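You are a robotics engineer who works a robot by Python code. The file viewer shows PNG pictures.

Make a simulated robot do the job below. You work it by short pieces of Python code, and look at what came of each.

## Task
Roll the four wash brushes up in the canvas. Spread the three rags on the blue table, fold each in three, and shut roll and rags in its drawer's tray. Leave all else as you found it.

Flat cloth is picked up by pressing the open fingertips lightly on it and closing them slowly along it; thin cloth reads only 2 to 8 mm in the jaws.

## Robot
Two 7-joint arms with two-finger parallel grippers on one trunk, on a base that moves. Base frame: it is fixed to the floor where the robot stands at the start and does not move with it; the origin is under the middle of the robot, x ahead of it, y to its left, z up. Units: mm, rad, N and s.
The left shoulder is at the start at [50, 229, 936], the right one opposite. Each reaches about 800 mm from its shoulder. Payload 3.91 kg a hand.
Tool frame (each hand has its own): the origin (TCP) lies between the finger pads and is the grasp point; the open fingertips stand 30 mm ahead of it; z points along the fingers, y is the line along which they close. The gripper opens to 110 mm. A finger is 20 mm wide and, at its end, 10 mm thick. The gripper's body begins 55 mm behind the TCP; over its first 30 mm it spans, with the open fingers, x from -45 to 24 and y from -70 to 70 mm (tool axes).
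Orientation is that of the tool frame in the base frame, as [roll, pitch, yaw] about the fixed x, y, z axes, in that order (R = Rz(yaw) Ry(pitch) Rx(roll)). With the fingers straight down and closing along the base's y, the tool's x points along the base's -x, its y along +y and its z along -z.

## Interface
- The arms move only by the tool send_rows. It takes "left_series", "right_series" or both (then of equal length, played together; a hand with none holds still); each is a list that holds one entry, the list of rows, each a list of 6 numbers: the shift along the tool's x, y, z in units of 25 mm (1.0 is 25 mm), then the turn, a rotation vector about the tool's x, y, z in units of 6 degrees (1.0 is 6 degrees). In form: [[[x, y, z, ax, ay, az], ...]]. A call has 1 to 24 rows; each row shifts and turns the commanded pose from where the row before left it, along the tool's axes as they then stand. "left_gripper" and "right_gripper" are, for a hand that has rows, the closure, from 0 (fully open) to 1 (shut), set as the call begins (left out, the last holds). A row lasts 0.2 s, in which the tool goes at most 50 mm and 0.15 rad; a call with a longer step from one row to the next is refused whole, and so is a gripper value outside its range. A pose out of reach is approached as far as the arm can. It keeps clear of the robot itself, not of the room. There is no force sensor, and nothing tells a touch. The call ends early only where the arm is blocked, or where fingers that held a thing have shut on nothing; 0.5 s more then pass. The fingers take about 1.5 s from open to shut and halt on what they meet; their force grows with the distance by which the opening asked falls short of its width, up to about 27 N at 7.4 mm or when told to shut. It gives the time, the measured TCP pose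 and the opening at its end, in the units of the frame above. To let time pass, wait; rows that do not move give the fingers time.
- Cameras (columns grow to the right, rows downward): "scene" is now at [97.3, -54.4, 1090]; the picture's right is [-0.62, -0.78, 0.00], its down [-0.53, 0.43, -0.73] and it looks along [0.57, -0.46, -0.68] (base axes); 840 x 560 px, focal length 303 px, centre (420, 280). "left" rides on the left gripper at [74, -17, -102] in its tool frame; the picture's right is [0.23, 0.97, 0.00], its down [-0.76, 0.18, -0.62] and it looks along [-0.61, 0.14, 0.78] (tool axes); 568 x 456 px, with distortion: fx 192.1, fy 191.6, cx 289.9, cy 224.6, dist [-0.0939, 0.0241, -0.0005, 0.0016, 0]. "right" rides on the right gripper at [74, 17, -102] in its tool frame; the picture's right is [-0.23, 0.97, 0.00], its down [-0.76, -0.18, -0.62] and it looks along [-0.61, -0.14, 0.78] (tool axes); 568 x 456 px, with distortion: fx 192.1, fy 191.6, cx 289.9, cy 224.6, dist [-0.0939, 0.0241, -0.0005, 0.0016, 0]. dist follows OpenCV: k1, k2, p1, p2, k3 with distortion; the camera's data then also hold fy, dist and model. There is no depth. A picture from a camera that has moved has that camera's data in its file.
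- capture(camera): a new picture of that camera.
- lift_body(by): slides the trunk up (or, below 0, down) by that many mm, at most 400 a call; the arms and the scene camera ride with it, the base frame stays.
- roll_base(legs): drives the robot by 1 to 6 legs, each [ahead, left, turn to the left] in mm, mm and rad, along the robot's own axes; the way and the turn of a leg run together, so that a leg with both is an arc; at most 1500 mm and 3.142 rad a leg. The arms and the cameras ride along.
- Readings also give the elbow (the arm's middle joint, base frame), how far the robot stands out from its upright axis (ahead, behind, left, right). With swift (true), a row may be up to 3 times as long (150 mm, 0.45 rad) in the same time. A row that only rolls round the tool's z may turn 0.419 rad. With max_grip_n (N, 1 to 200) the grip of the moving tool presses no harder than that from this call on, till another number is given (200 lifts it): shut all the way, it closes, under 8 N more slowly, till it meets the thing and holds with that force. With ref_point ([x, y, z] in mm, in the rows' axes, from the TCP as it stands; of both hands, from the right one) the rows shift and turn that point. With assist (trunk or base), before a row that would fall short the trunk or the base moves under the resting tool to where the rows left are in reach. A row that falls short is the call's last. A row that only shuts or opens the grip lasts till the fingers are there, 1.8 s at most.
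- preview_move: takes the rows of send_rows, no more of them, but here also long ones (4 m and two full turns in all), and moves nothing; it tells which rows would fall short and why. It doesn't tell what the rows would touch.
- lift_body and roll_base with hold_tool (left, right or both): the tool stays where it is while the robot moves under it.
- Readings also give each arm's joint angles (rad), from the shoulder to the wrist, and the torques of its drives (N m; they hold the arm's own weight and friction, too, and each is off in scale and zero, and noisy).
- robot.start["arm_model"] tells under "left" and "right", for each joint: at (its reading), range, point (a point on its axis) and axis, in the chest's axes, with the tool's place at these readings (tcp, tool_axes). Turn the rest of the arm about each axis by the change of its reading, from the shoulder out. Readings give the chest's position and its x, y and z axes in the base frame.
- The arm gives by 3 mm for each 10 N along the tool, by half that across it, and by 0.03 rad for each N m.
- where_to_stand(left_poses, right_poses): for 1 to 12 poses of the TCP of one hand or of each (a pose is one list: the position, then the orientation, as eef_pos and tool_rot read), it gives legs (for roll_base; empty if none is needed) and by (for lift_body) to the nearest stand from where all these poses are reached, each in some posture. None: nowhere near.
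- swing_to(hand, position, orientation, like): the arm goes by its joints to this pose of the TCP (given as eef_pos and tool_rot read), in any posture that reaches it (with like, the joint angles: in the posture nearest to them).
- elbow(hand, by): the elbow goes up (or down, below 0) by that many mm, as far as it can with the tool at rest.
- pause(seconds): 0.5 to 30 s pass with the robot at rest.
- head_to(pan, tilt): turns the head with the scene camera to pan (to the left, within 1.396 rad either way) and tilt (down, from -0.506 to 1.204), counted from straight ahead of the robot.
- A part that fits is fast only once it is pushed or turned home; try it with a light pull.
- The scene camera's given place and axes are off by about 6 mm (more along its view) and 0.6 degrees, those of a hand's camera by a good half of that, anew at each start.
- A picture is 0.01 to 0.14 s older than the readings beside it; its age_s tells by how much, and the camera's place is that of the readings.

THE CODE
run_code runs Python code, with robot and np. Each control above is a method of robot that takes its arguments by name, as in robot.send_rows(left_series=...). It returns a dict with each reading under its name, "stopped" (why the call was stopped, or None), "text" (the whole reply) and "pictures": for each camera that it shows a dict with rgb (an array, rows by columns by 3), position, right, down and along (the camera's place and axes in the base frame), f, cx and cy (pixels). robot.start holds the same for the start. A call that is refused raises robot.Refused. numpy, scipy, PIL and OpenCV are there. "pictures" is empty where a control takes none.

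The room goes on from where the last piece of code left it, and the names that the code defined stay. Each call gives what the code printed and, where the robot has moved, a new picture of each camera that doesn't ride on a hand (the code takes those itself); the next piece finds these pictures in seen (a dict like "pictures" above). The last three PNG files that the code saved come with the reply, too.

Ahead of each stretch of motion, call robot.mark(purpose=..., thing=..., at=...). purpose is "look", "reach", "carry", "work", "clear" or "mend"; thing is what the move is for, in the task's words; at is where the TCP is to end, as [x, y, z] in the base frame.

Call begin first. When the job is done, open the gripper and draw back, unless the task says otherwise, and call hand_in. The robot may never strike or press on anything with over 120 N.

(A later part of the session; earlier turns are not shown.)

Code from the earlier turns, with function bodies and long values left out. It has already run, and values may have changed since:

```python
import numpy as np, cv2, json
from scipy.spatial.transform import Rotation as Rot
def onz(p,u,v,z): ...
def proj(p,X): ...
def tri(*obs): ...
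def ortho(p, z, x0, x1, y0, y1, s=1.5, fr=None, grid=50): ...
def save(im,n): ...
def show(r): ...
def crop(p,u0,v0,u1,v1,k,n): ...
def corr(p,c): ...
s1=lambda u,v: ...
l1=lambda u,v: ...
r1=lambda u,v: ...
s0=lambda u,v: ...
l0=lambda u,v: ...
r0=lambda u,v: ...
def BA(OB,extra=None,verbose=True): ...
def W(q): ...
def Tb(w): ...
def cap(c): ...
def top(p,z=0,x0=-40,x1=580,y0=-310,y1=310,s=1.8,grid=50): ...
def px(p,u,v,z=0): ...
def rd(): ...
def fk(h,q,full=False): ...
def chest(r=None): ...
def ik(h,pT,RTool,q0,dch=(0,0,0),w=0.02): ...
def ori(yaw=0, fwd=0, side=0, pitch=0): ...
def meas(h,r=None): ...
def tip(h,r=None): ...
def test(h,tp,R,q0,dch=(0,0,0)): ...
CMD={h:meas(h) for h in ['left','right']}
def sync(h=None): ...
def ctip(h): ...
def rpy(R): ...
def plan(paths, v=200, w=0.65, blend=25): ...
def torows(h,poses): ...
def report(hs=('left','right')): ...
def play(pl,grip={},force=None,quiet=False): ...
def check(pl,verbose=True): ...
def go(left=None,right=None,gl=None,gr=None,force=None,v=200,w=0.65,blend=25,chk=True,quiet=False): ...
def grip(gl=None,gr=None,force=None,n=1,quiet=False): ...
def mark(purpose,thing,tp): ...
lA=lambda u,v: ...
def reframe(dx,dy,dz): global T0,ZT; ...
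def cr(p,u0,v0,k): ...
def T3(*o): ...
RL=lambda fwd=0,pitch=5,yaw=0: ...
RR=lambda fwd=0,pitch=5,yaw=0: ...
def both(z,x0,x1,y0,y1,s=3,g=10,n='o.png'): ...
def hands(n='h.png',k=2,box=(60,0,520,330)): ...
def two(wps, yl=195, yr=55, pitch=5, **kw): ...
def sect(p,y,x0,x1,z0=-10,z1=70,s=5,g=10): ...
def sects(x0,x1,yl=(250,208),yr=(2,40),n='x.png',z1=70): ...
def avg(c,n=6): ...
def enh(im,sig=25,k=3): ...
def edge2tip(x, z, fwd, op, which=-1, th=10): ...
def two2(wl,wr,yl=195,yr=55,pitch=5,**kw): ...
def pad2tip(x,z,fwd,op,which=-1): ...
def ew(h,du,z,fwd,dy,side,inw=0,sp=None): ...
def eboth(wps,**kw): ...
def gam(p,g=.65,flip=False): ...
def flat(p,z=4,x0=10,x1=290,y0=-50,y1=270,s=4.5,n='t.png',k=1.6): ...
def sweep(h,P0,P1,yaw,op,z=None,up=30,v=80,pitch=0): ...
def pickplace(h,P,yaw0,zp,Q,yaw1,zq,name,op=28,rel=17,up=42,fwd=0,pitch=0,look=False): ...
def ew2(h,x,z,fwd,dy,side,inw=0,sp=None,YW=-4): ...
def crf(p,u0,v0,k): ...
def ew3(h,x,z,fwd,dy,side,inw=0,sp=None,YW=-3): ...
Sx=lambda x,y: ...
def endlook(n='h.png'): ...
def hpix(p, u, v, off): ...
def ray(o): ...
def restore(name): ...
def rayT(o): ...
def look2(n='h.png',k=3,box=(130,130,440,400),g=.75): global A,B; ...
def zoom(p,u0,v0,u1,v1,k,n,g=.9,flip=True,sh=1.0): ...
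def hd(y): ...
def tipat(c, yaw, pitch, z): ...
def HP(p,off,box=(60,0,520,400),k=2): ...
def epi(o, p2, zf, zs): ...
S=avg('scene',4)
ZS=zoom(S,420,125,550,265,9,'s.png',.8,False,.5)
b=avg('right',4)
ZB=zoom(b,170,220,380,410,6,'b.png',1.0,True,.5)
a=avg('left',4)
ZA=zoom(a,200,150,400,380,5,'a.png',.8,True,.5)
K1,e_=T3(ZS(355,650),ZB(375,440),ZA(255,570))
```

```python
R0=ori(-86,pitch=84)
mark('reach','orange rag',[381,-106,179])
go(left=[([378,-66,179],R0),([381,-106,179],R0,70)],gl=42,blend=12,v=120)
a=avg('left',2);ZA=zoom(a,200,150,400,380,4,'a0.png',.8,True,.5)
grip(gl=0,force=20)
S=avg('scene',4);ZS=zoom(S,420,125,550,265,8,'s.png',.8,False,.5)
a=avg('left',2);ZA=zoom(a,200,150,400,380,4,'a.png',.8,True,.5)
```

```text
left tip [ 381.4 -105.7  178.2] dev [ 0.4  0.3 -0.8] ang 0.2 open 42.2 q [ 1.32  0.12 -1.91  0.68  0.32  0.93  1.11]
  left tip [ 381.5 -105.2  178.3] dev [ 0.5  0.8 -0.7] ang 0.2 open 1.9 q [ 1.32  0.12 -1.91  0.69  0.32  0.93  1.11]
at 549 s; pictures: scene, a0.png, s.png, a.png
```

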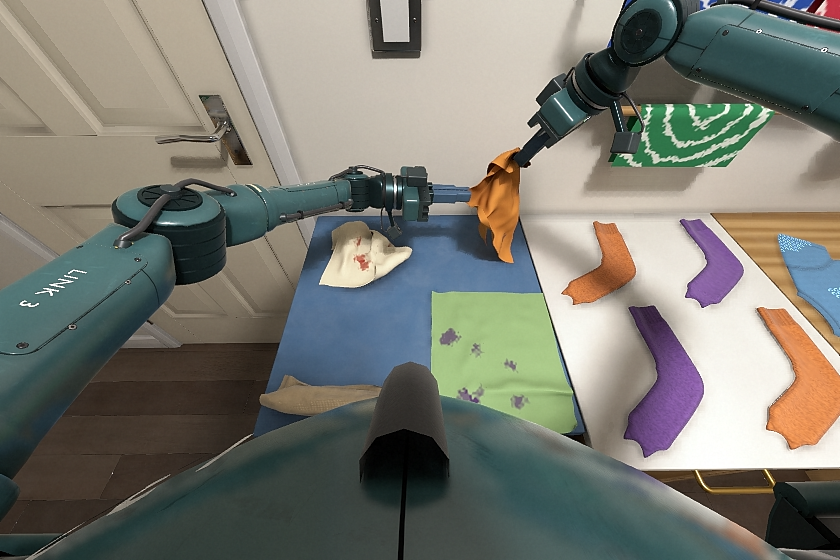

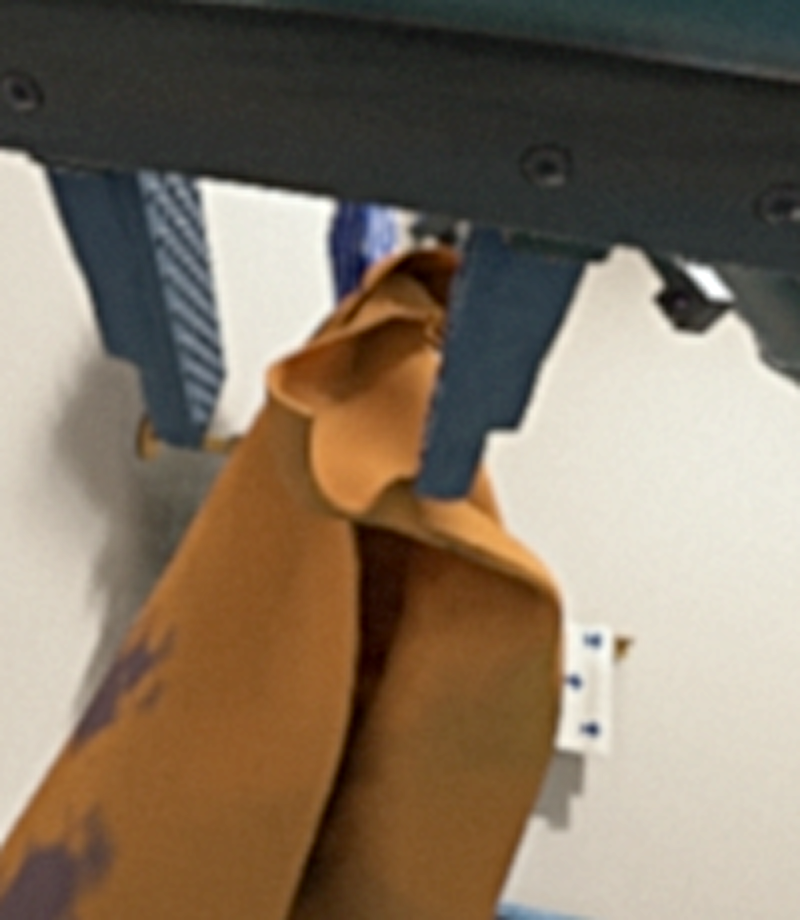

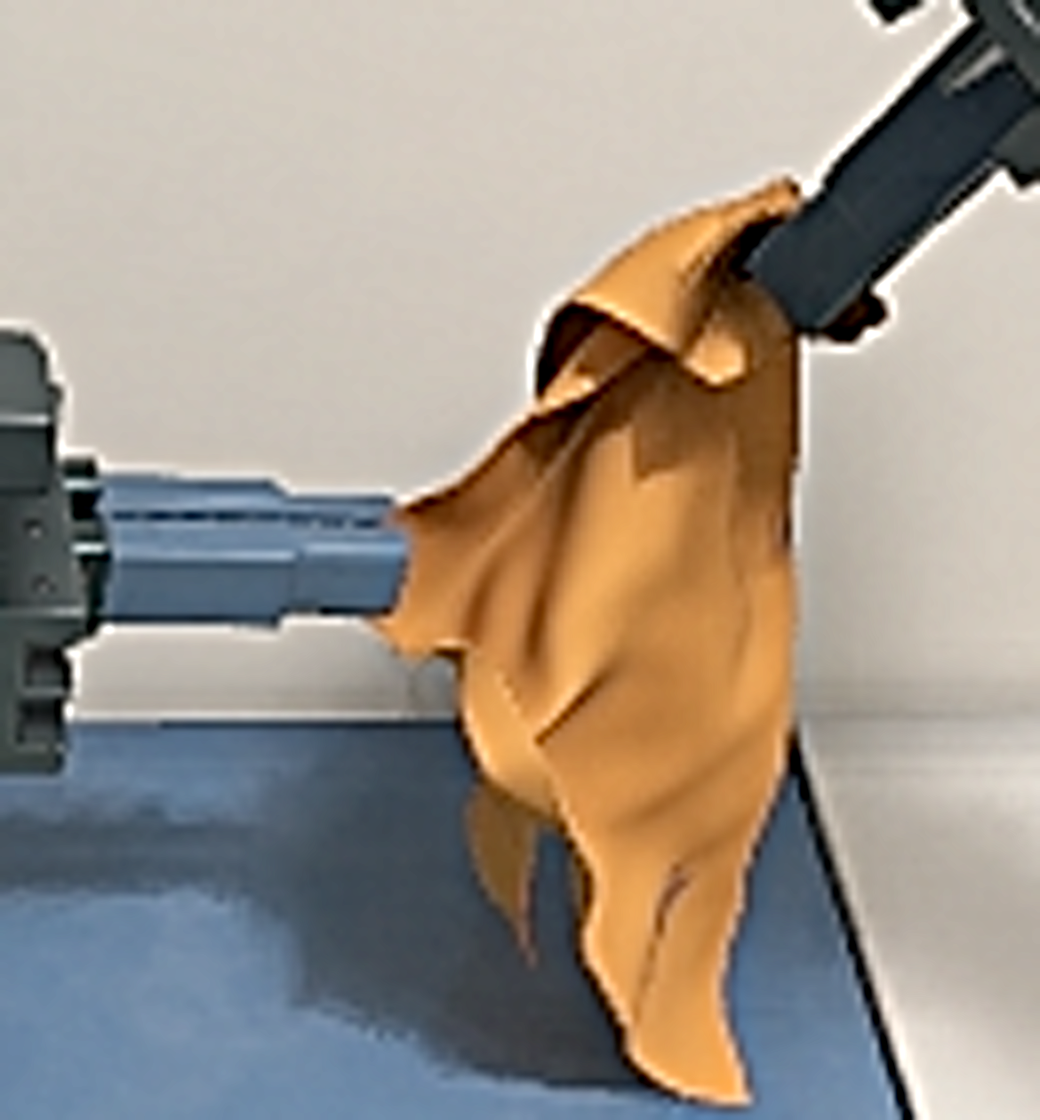

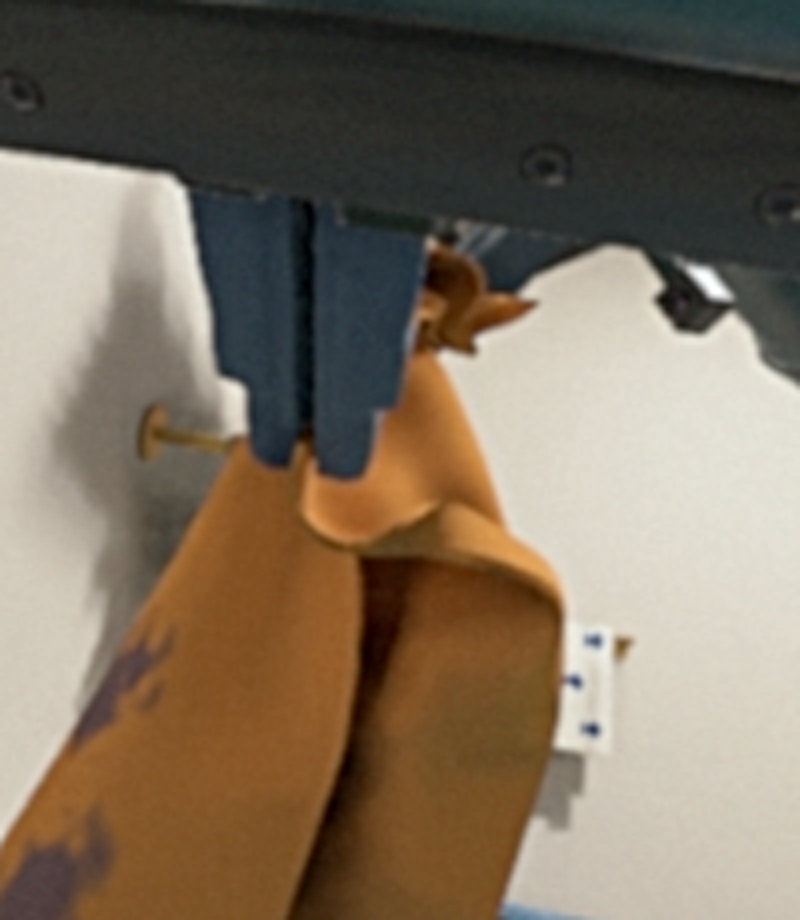

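```python
mark('work','orange rag',[362,-50,275])
go(left=[([372,-75,235],ori(-82,pitch=62)),([362,-52,280],ori(-78,pitch=45))],right=[([365,-182,272],ori(47,pitch=28)),([360,-192,285],ori(50,pitch=28))],v=70)
S=avg('scene',4);ZS=zoom(S,410,110,560,270,8,'s.png',.8,False,.5)
a,b=look2(box=(150,170,400,420),k=3)
```

```text
left tip [362.3 -51.9 279.9] dev [ 0.3  0.1 -0.1] ang 0.4 open 1.9 q [ 2.06  0.18 -2.37  1.25 -0.05  0.65  1.99]
  right tip [ 360.4 -190.5  285.5] dev [0.4 1.5 0.5] ang 0.5 open 3.0 q [ 1.7   0.82 -1.54  1.49  1.76 -1.22 -0.22]
at 553 s; pictures: scene, s.png, h.png
```

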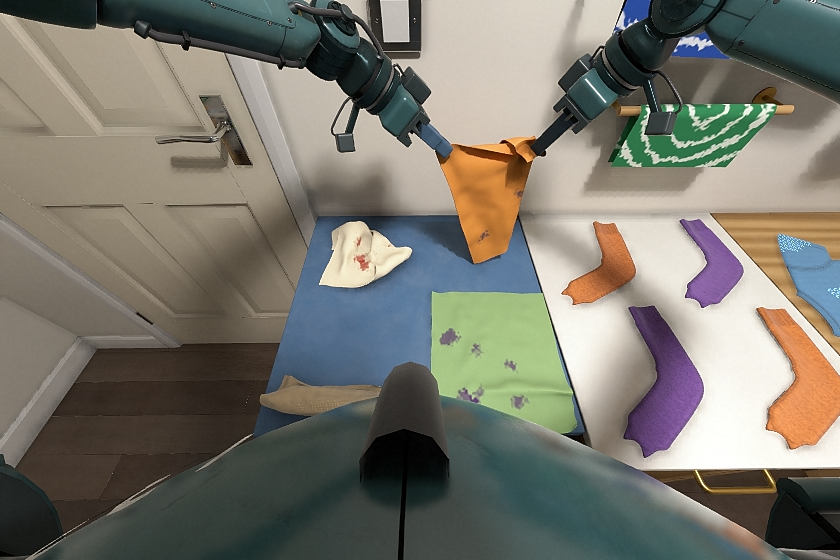

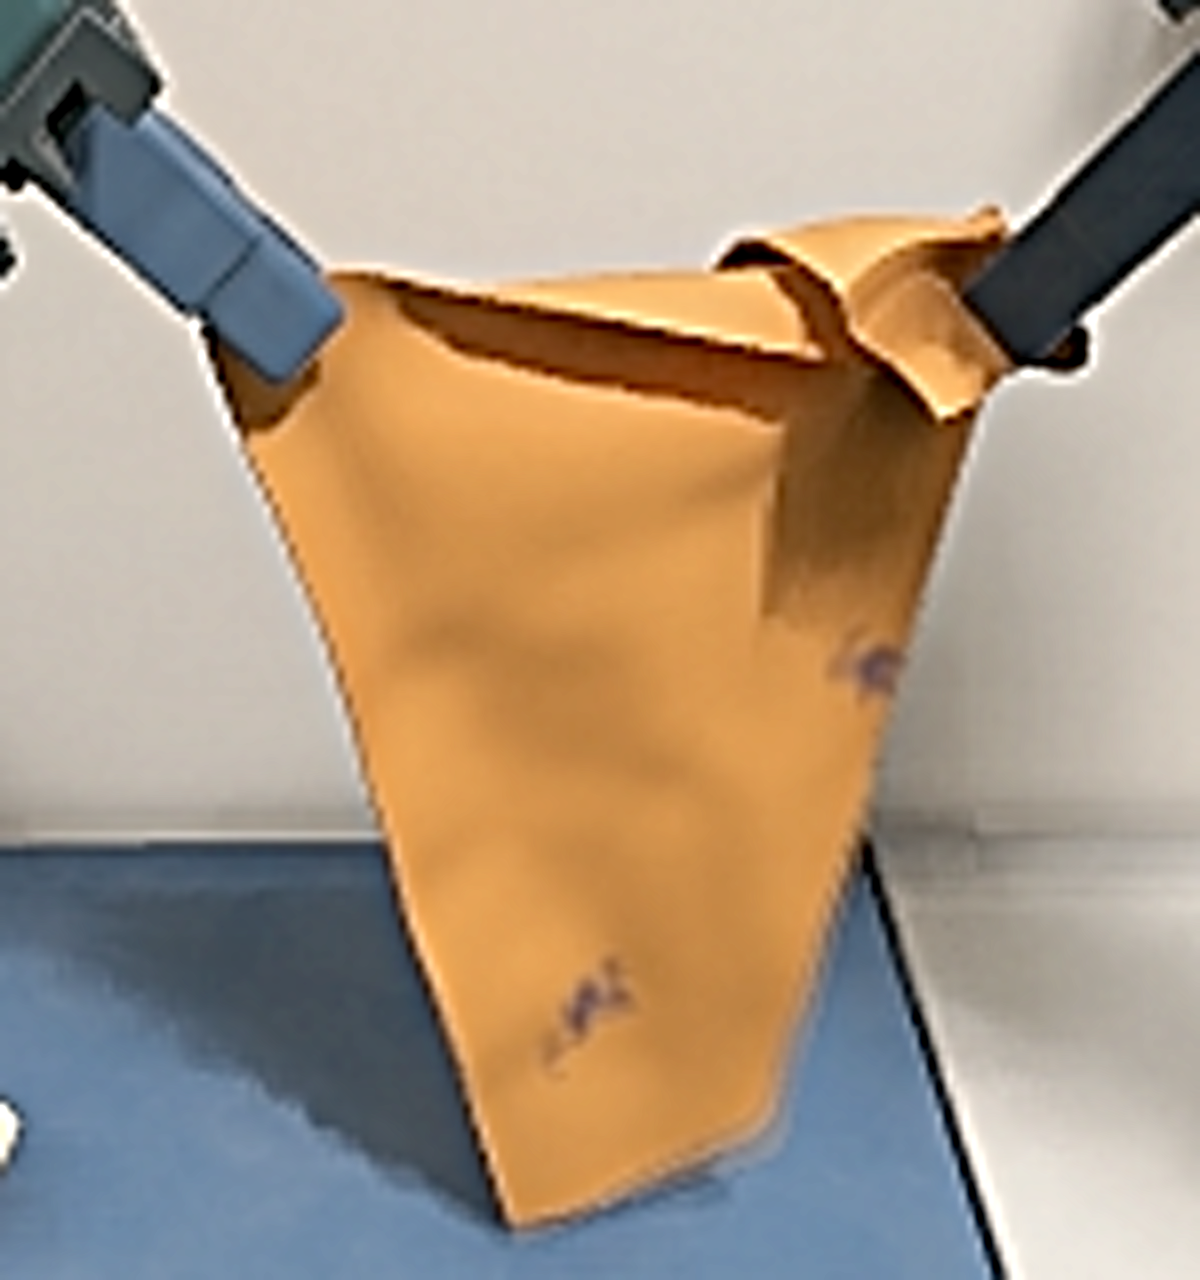

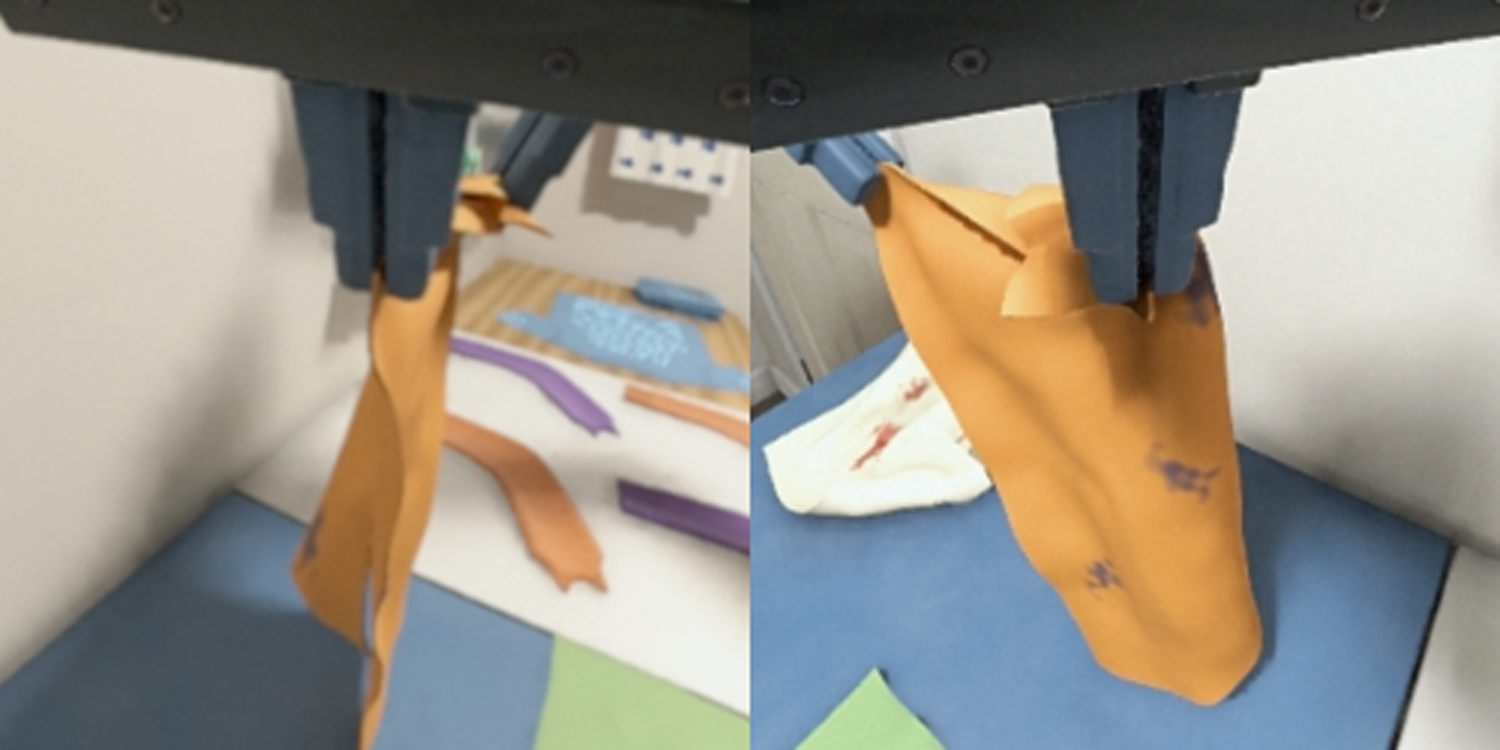

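```python
go(left=[([362,-42,283],ori(-78,pitch=45))],right=[([360,-198,285],ori(50,pitch=28))],v=30)
S=avg('scene',6);ZS=zoom(S,470,120,560,190,16,'s.png',.7,False,.5)
a,b=look2(box=(230,190,370,300),k=6)
```

```text
left tip [361.8 -44.8 282.3] dev [-0.2 -2.8 -0.7] ang 0.2 open 1.9 q [ 2.06  0.21 -2.33  1.26 -0.11  0.66  2.01]
  right tip [ 360.2 -192.9  286.2] dev [0.2 5.1 1.2] ang 1.0 open 3.3 q [ 1.7   0.83 -1.54  1.49  1.77 -1.22 -0.23]
at 556 s; pictures: scene, s.png, h.png
```

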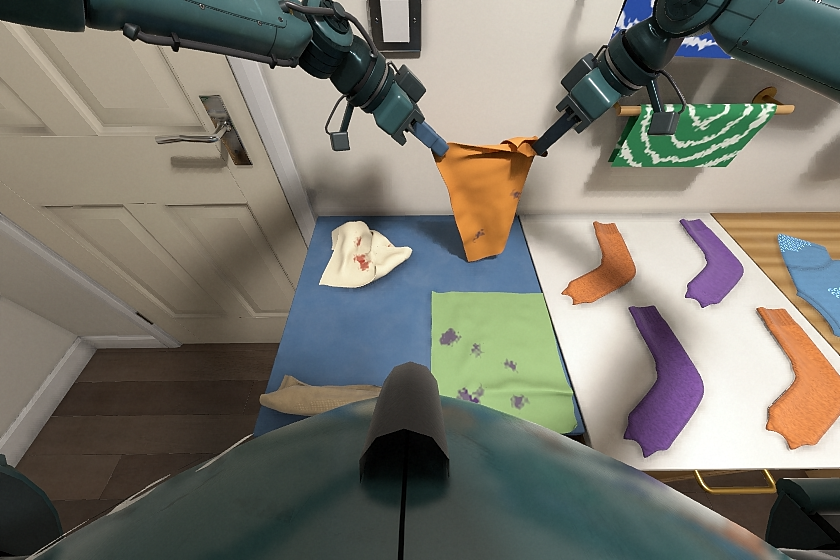

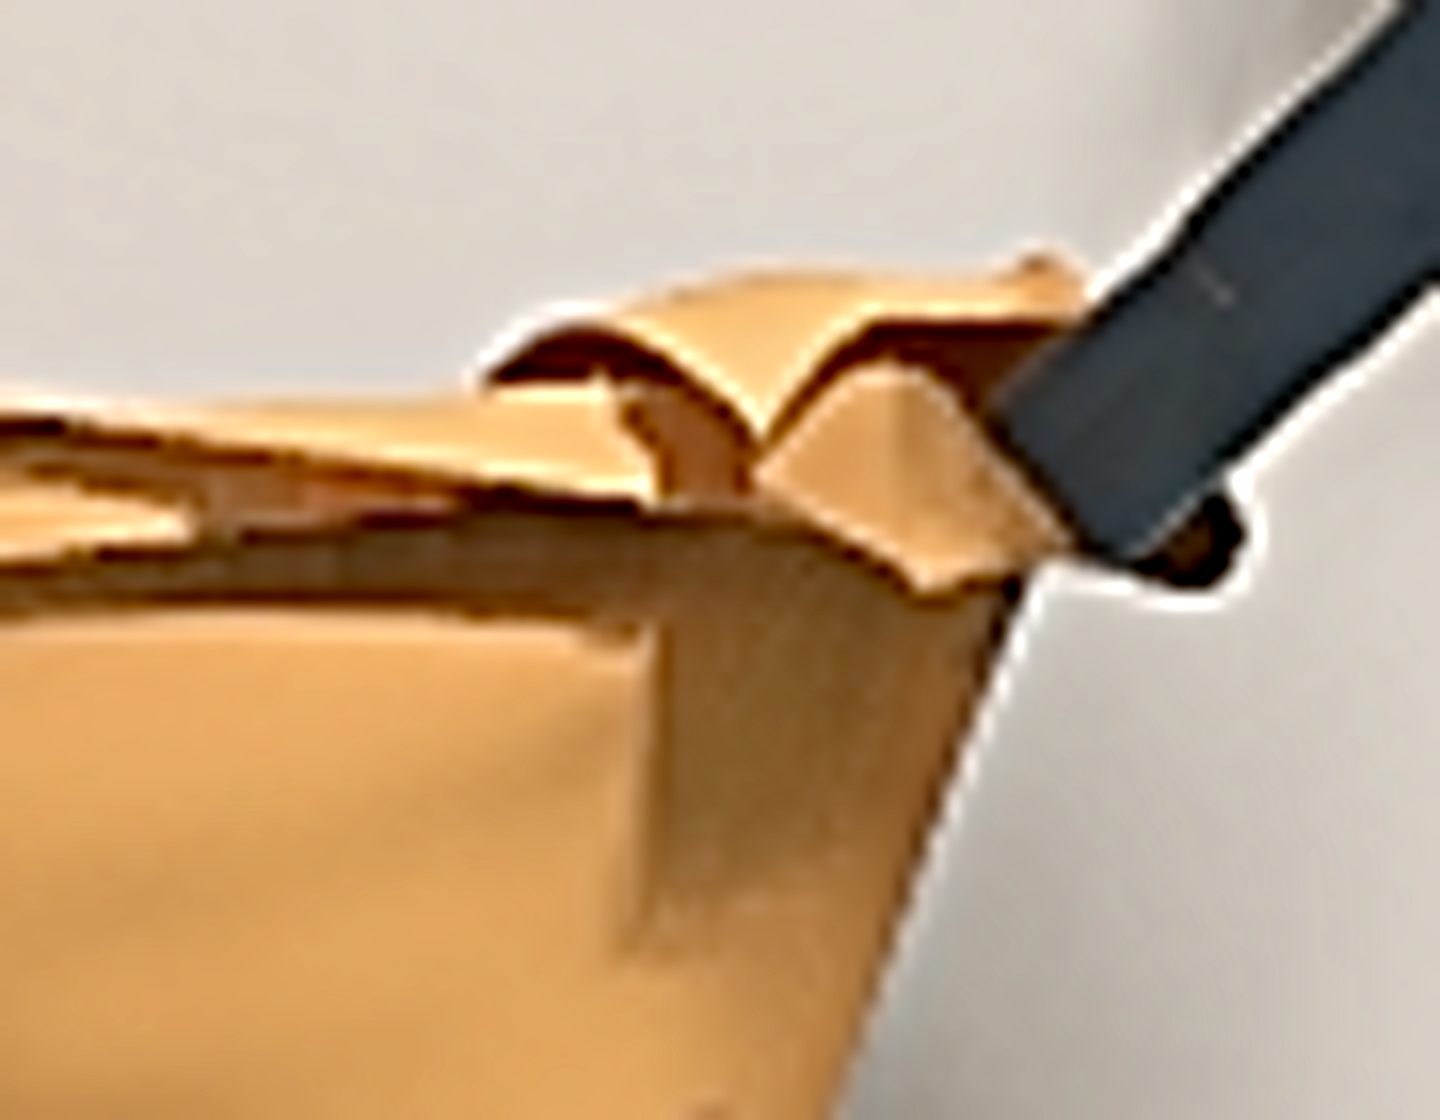

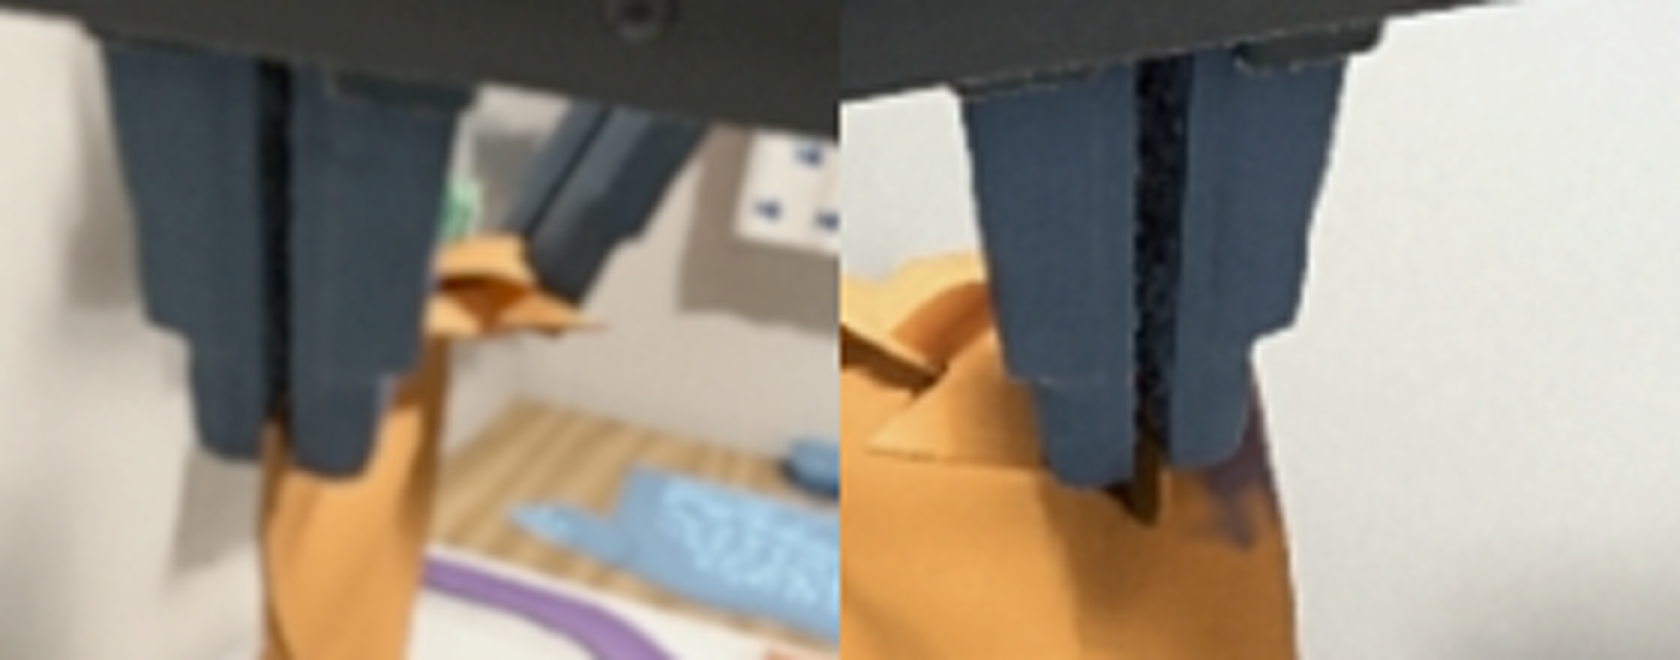

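```python
mark('mend','orange rag',[350,-235,290])
go(left=[([362,-75,300],ori(-76,pitch=35))],right=[([360,-190,275],ori(50,pitch=28))],v=80,quiet=True)
grip(gr=36,quiet=True)
go(left=[([355,-80,385],ori(-70,pitch=30))],right=[([335,-245,260],ori(55,pitch=45))],v=110)
robot.pause(seconds=0.6)
S=avg('scene',4);ZS=zoom(S,410,60,570,280,6,'s.png',.8,False,.5)
b=avg('right',3);ZB=zoom(b,130,150,400,400,4,'b.png',1.0,True,.5)
a=avg('left',3);ZA=zoom(a,180,200,380,420,5,'a.png',.8,True,.5)
```

```text
left tip [355.6 -79.3 384. ] dev [ 0.6  0.7 -1. ] ang 0.3 open 1.9 q [ 2.23 -0.02 -2.29  0.98 -0.33  1.03  2.52]
  right tip [ 335.3 -245.1  259.9] dev [ 0.3 -0.1 -0.1] ang 0.3 open 36.3 q [ 1.47  1.13 -1.42  1.64  1.94 -0.94 -0.58]
at 566 s; pictures: scene, s.png, b.png, a.png
```

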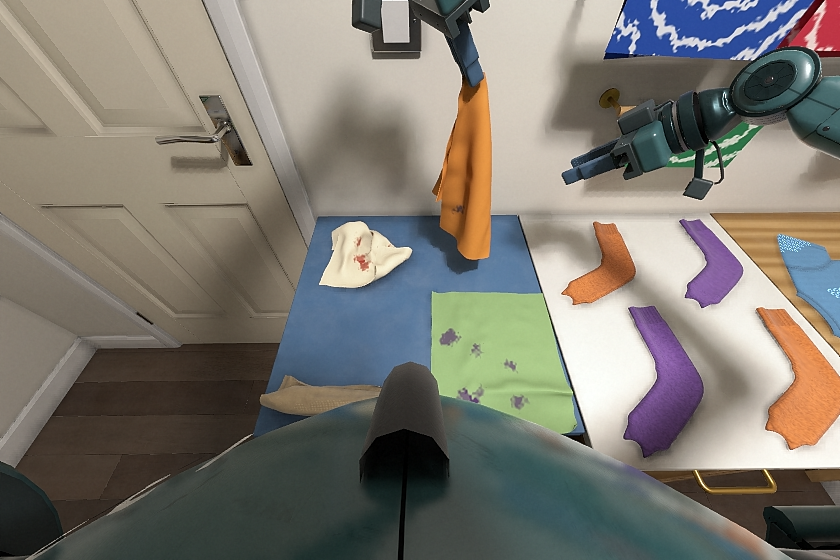

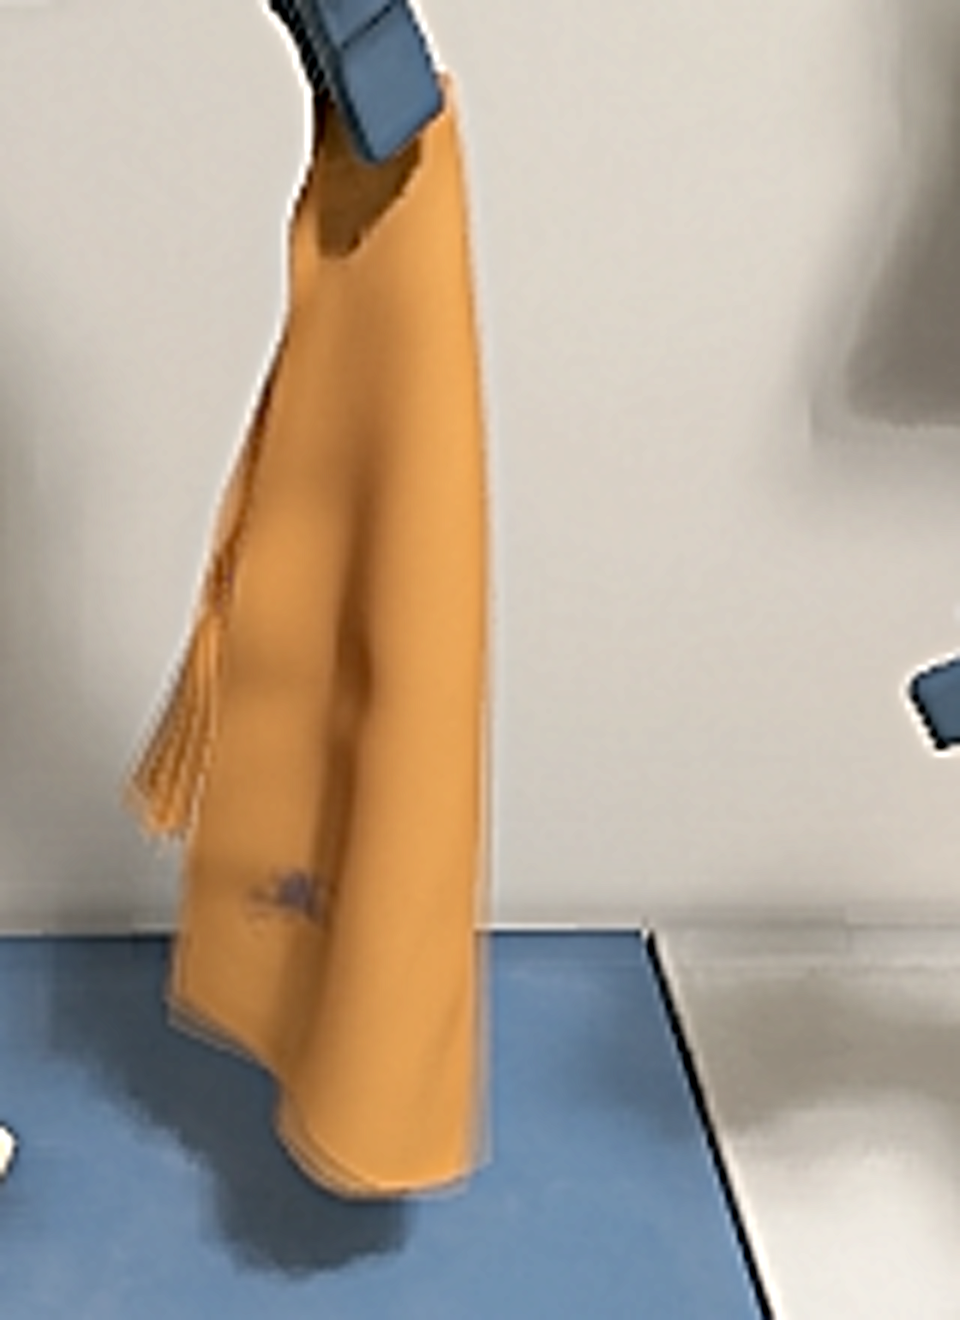

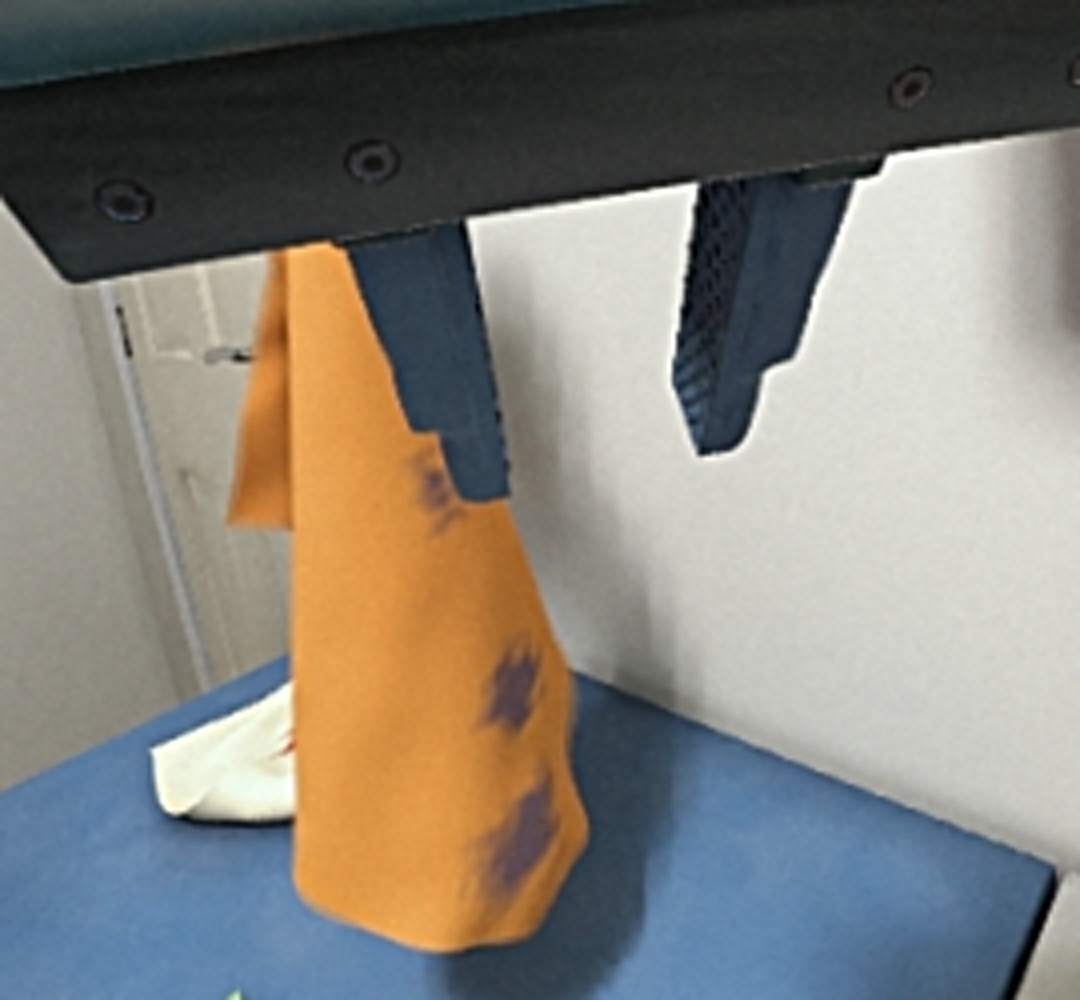

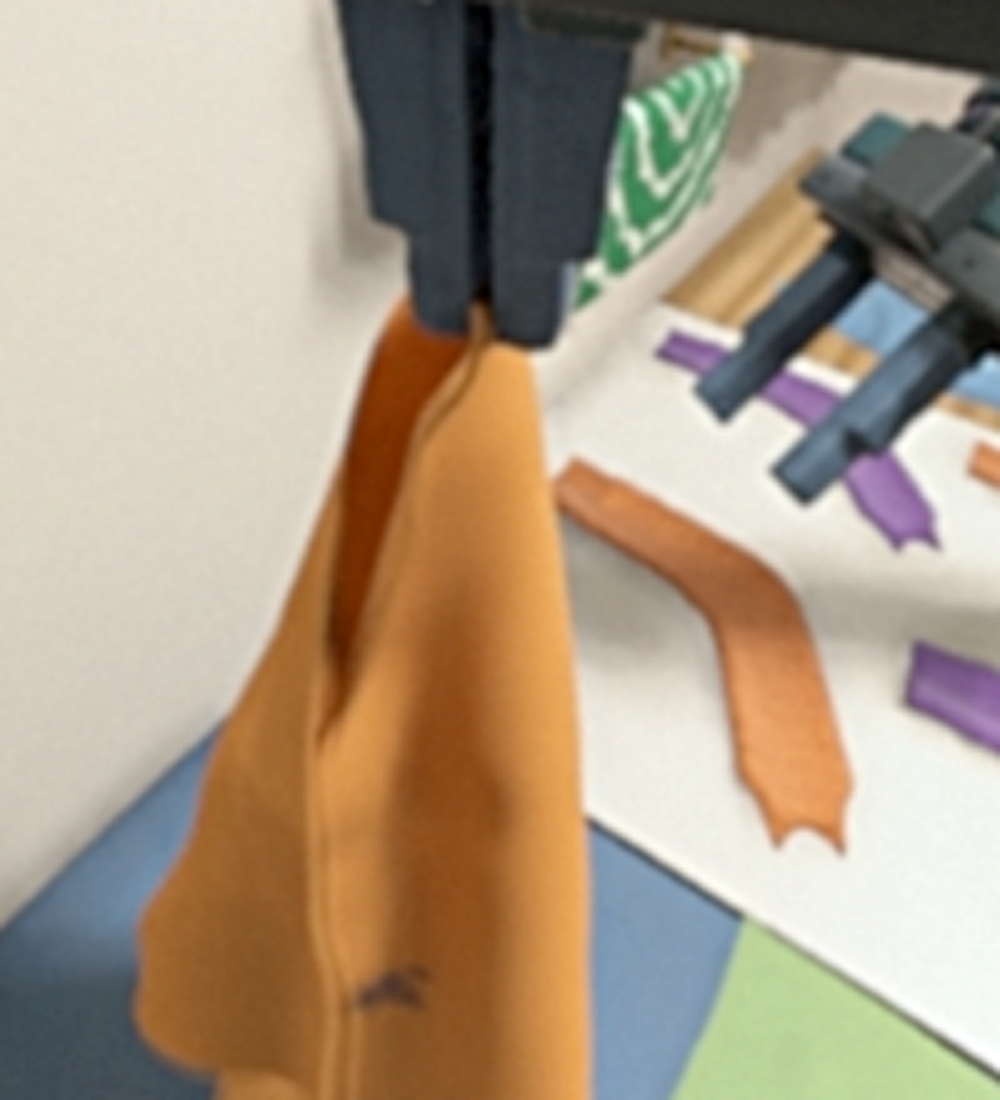

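```python
Rc=CMD['left'][1];tl=ctip('left')
rz=lambda d:Rot.from_euler('z',d,degrees=True).as_matrix()
mark('reach','orange rag',[365,-215,125])
wl=[(tl,Rc@rz(65)),(tl,Rc@rz(130)),(tl,Rc@rz(195))]
wr=[([340,-245,220],ori(65,pitch=56)),([348,-240,178],ori(76,pitch=66)),([355,-235,140],ori(86,pitch=76))]
go(left=wl,right=wr,w=1.3,blend=0)
robot.pause(seconds=1.0)
S=avg('scene',3);ZS=zoom(S,410,60,570,280,6,'s.png',.8,False,.5)
b=avg('right',3);ZB=zoom(b,150,150,400,400,4,'b.png',1.0,True,.5)
a=avg('left',3);ZA=zoom(a,180,200,400,440,4,'a.png',.8,True,.5)
```

```text
left tip [354.7 -79.9 384.3] dev [-0.3  0.1 -0.7] ang 0.2 open 1.9 q [ 1.98  0.1  -1.73  0.98 -0.98  1.21 -0.62]
  right tip [ 355.4 -234.6  139.3] dev [ 0.4  0.4 -0.7] ang 0.3 open 36.3 q [ 1.05  0.6  -1.08  0.51  2.52 -1.58 -1.87]
at 576 s; pictures: scene, s.png, b.png, a.png
```

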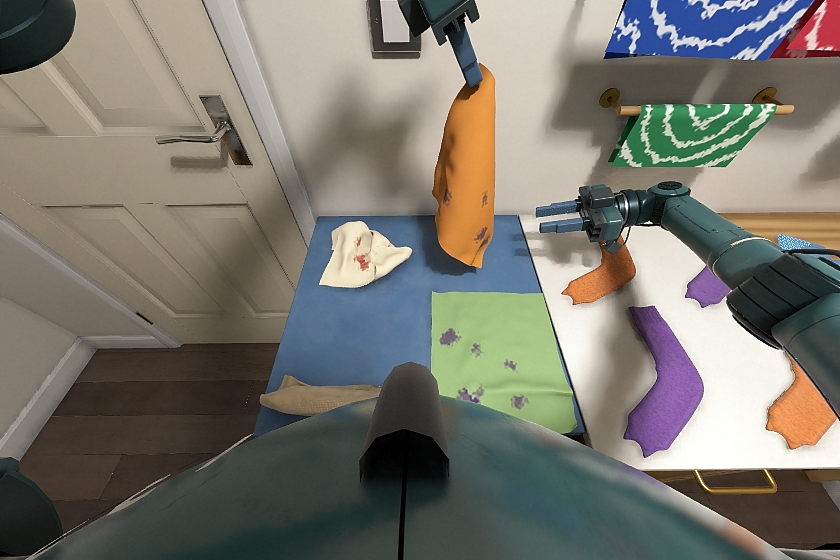

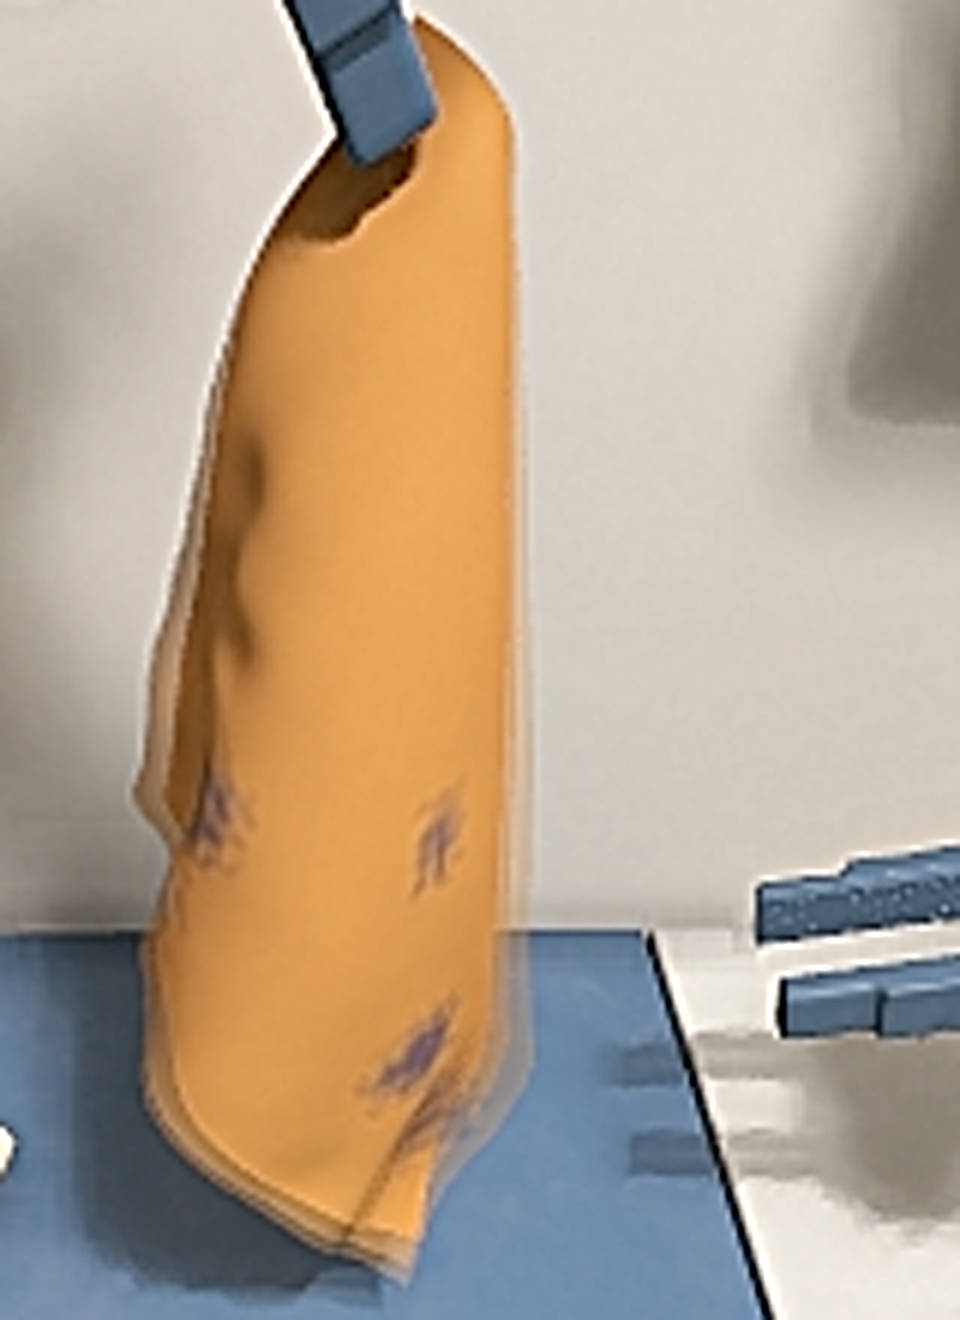

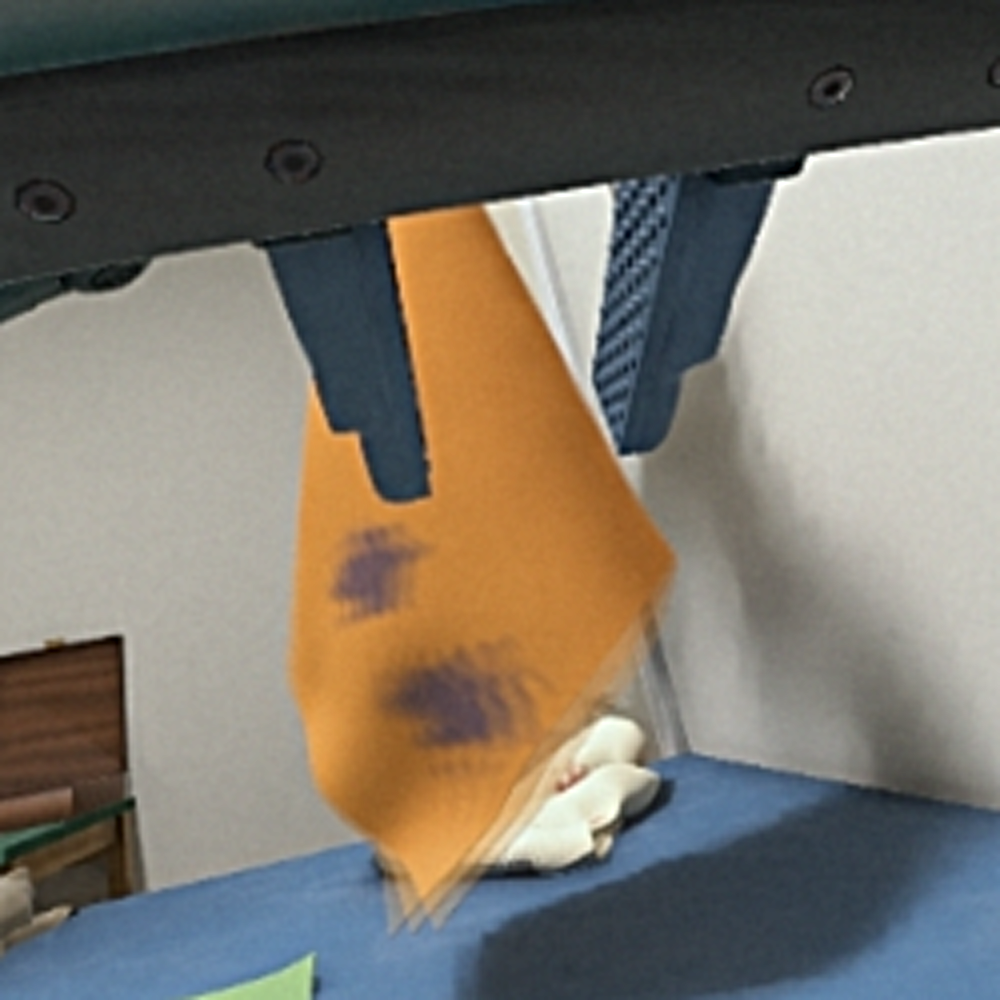

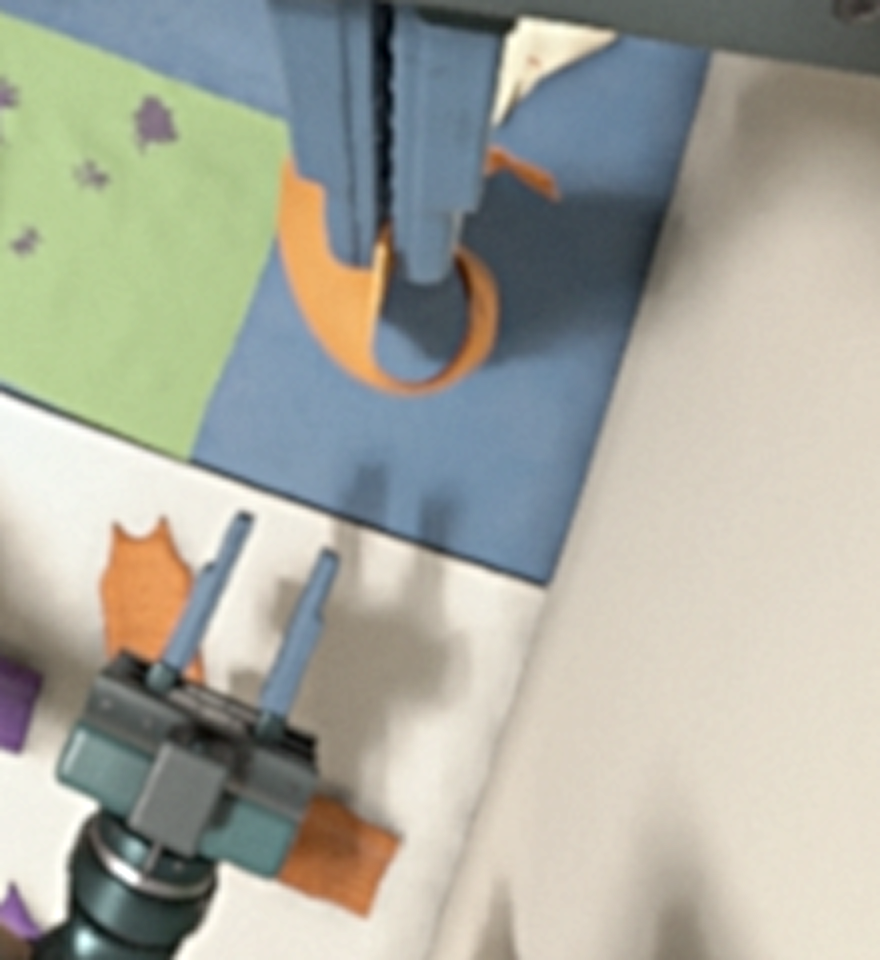

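```python
mark('reach','orange rag',[285,-95,135])
go(left=[([345,-15,388],ori(45,pitch=30))],right=[([275,-135,140],ori(50,pitch=76))],v=70,w=0.5)
robot.pause(seconds=1.5)
S=avg('scene',2);ZS=zoom(S,370,55,530,290,6,'s.png',.8,False,.5)
b=avg('right',2);ZB=zoom(b,150,150,400,400,4,'b.png',1.0,True,.5)
a=avg('left',2);ZA=zoom(a,180,200,400,440,4,'a.png',.8,True,.5)
```

```text
left tip [344.8 -15.1 388.2] dev [-0.2 -0.1  0.2] ang 0.5 open 1.9 q [ 2.14 -0.22 -1.98  0.85 -1.34  1.67 -1.42]
  right tip [ 275.  -134.9  139.1] dev [ 0.   0.1 -0.9] ang 0.1 open 36.3 q [ 0.52  1.06 -1.02  1.91  2.34 -0.1  -1.36]
at 585 s; pictures: scene, s.png, b.png, a.png
```

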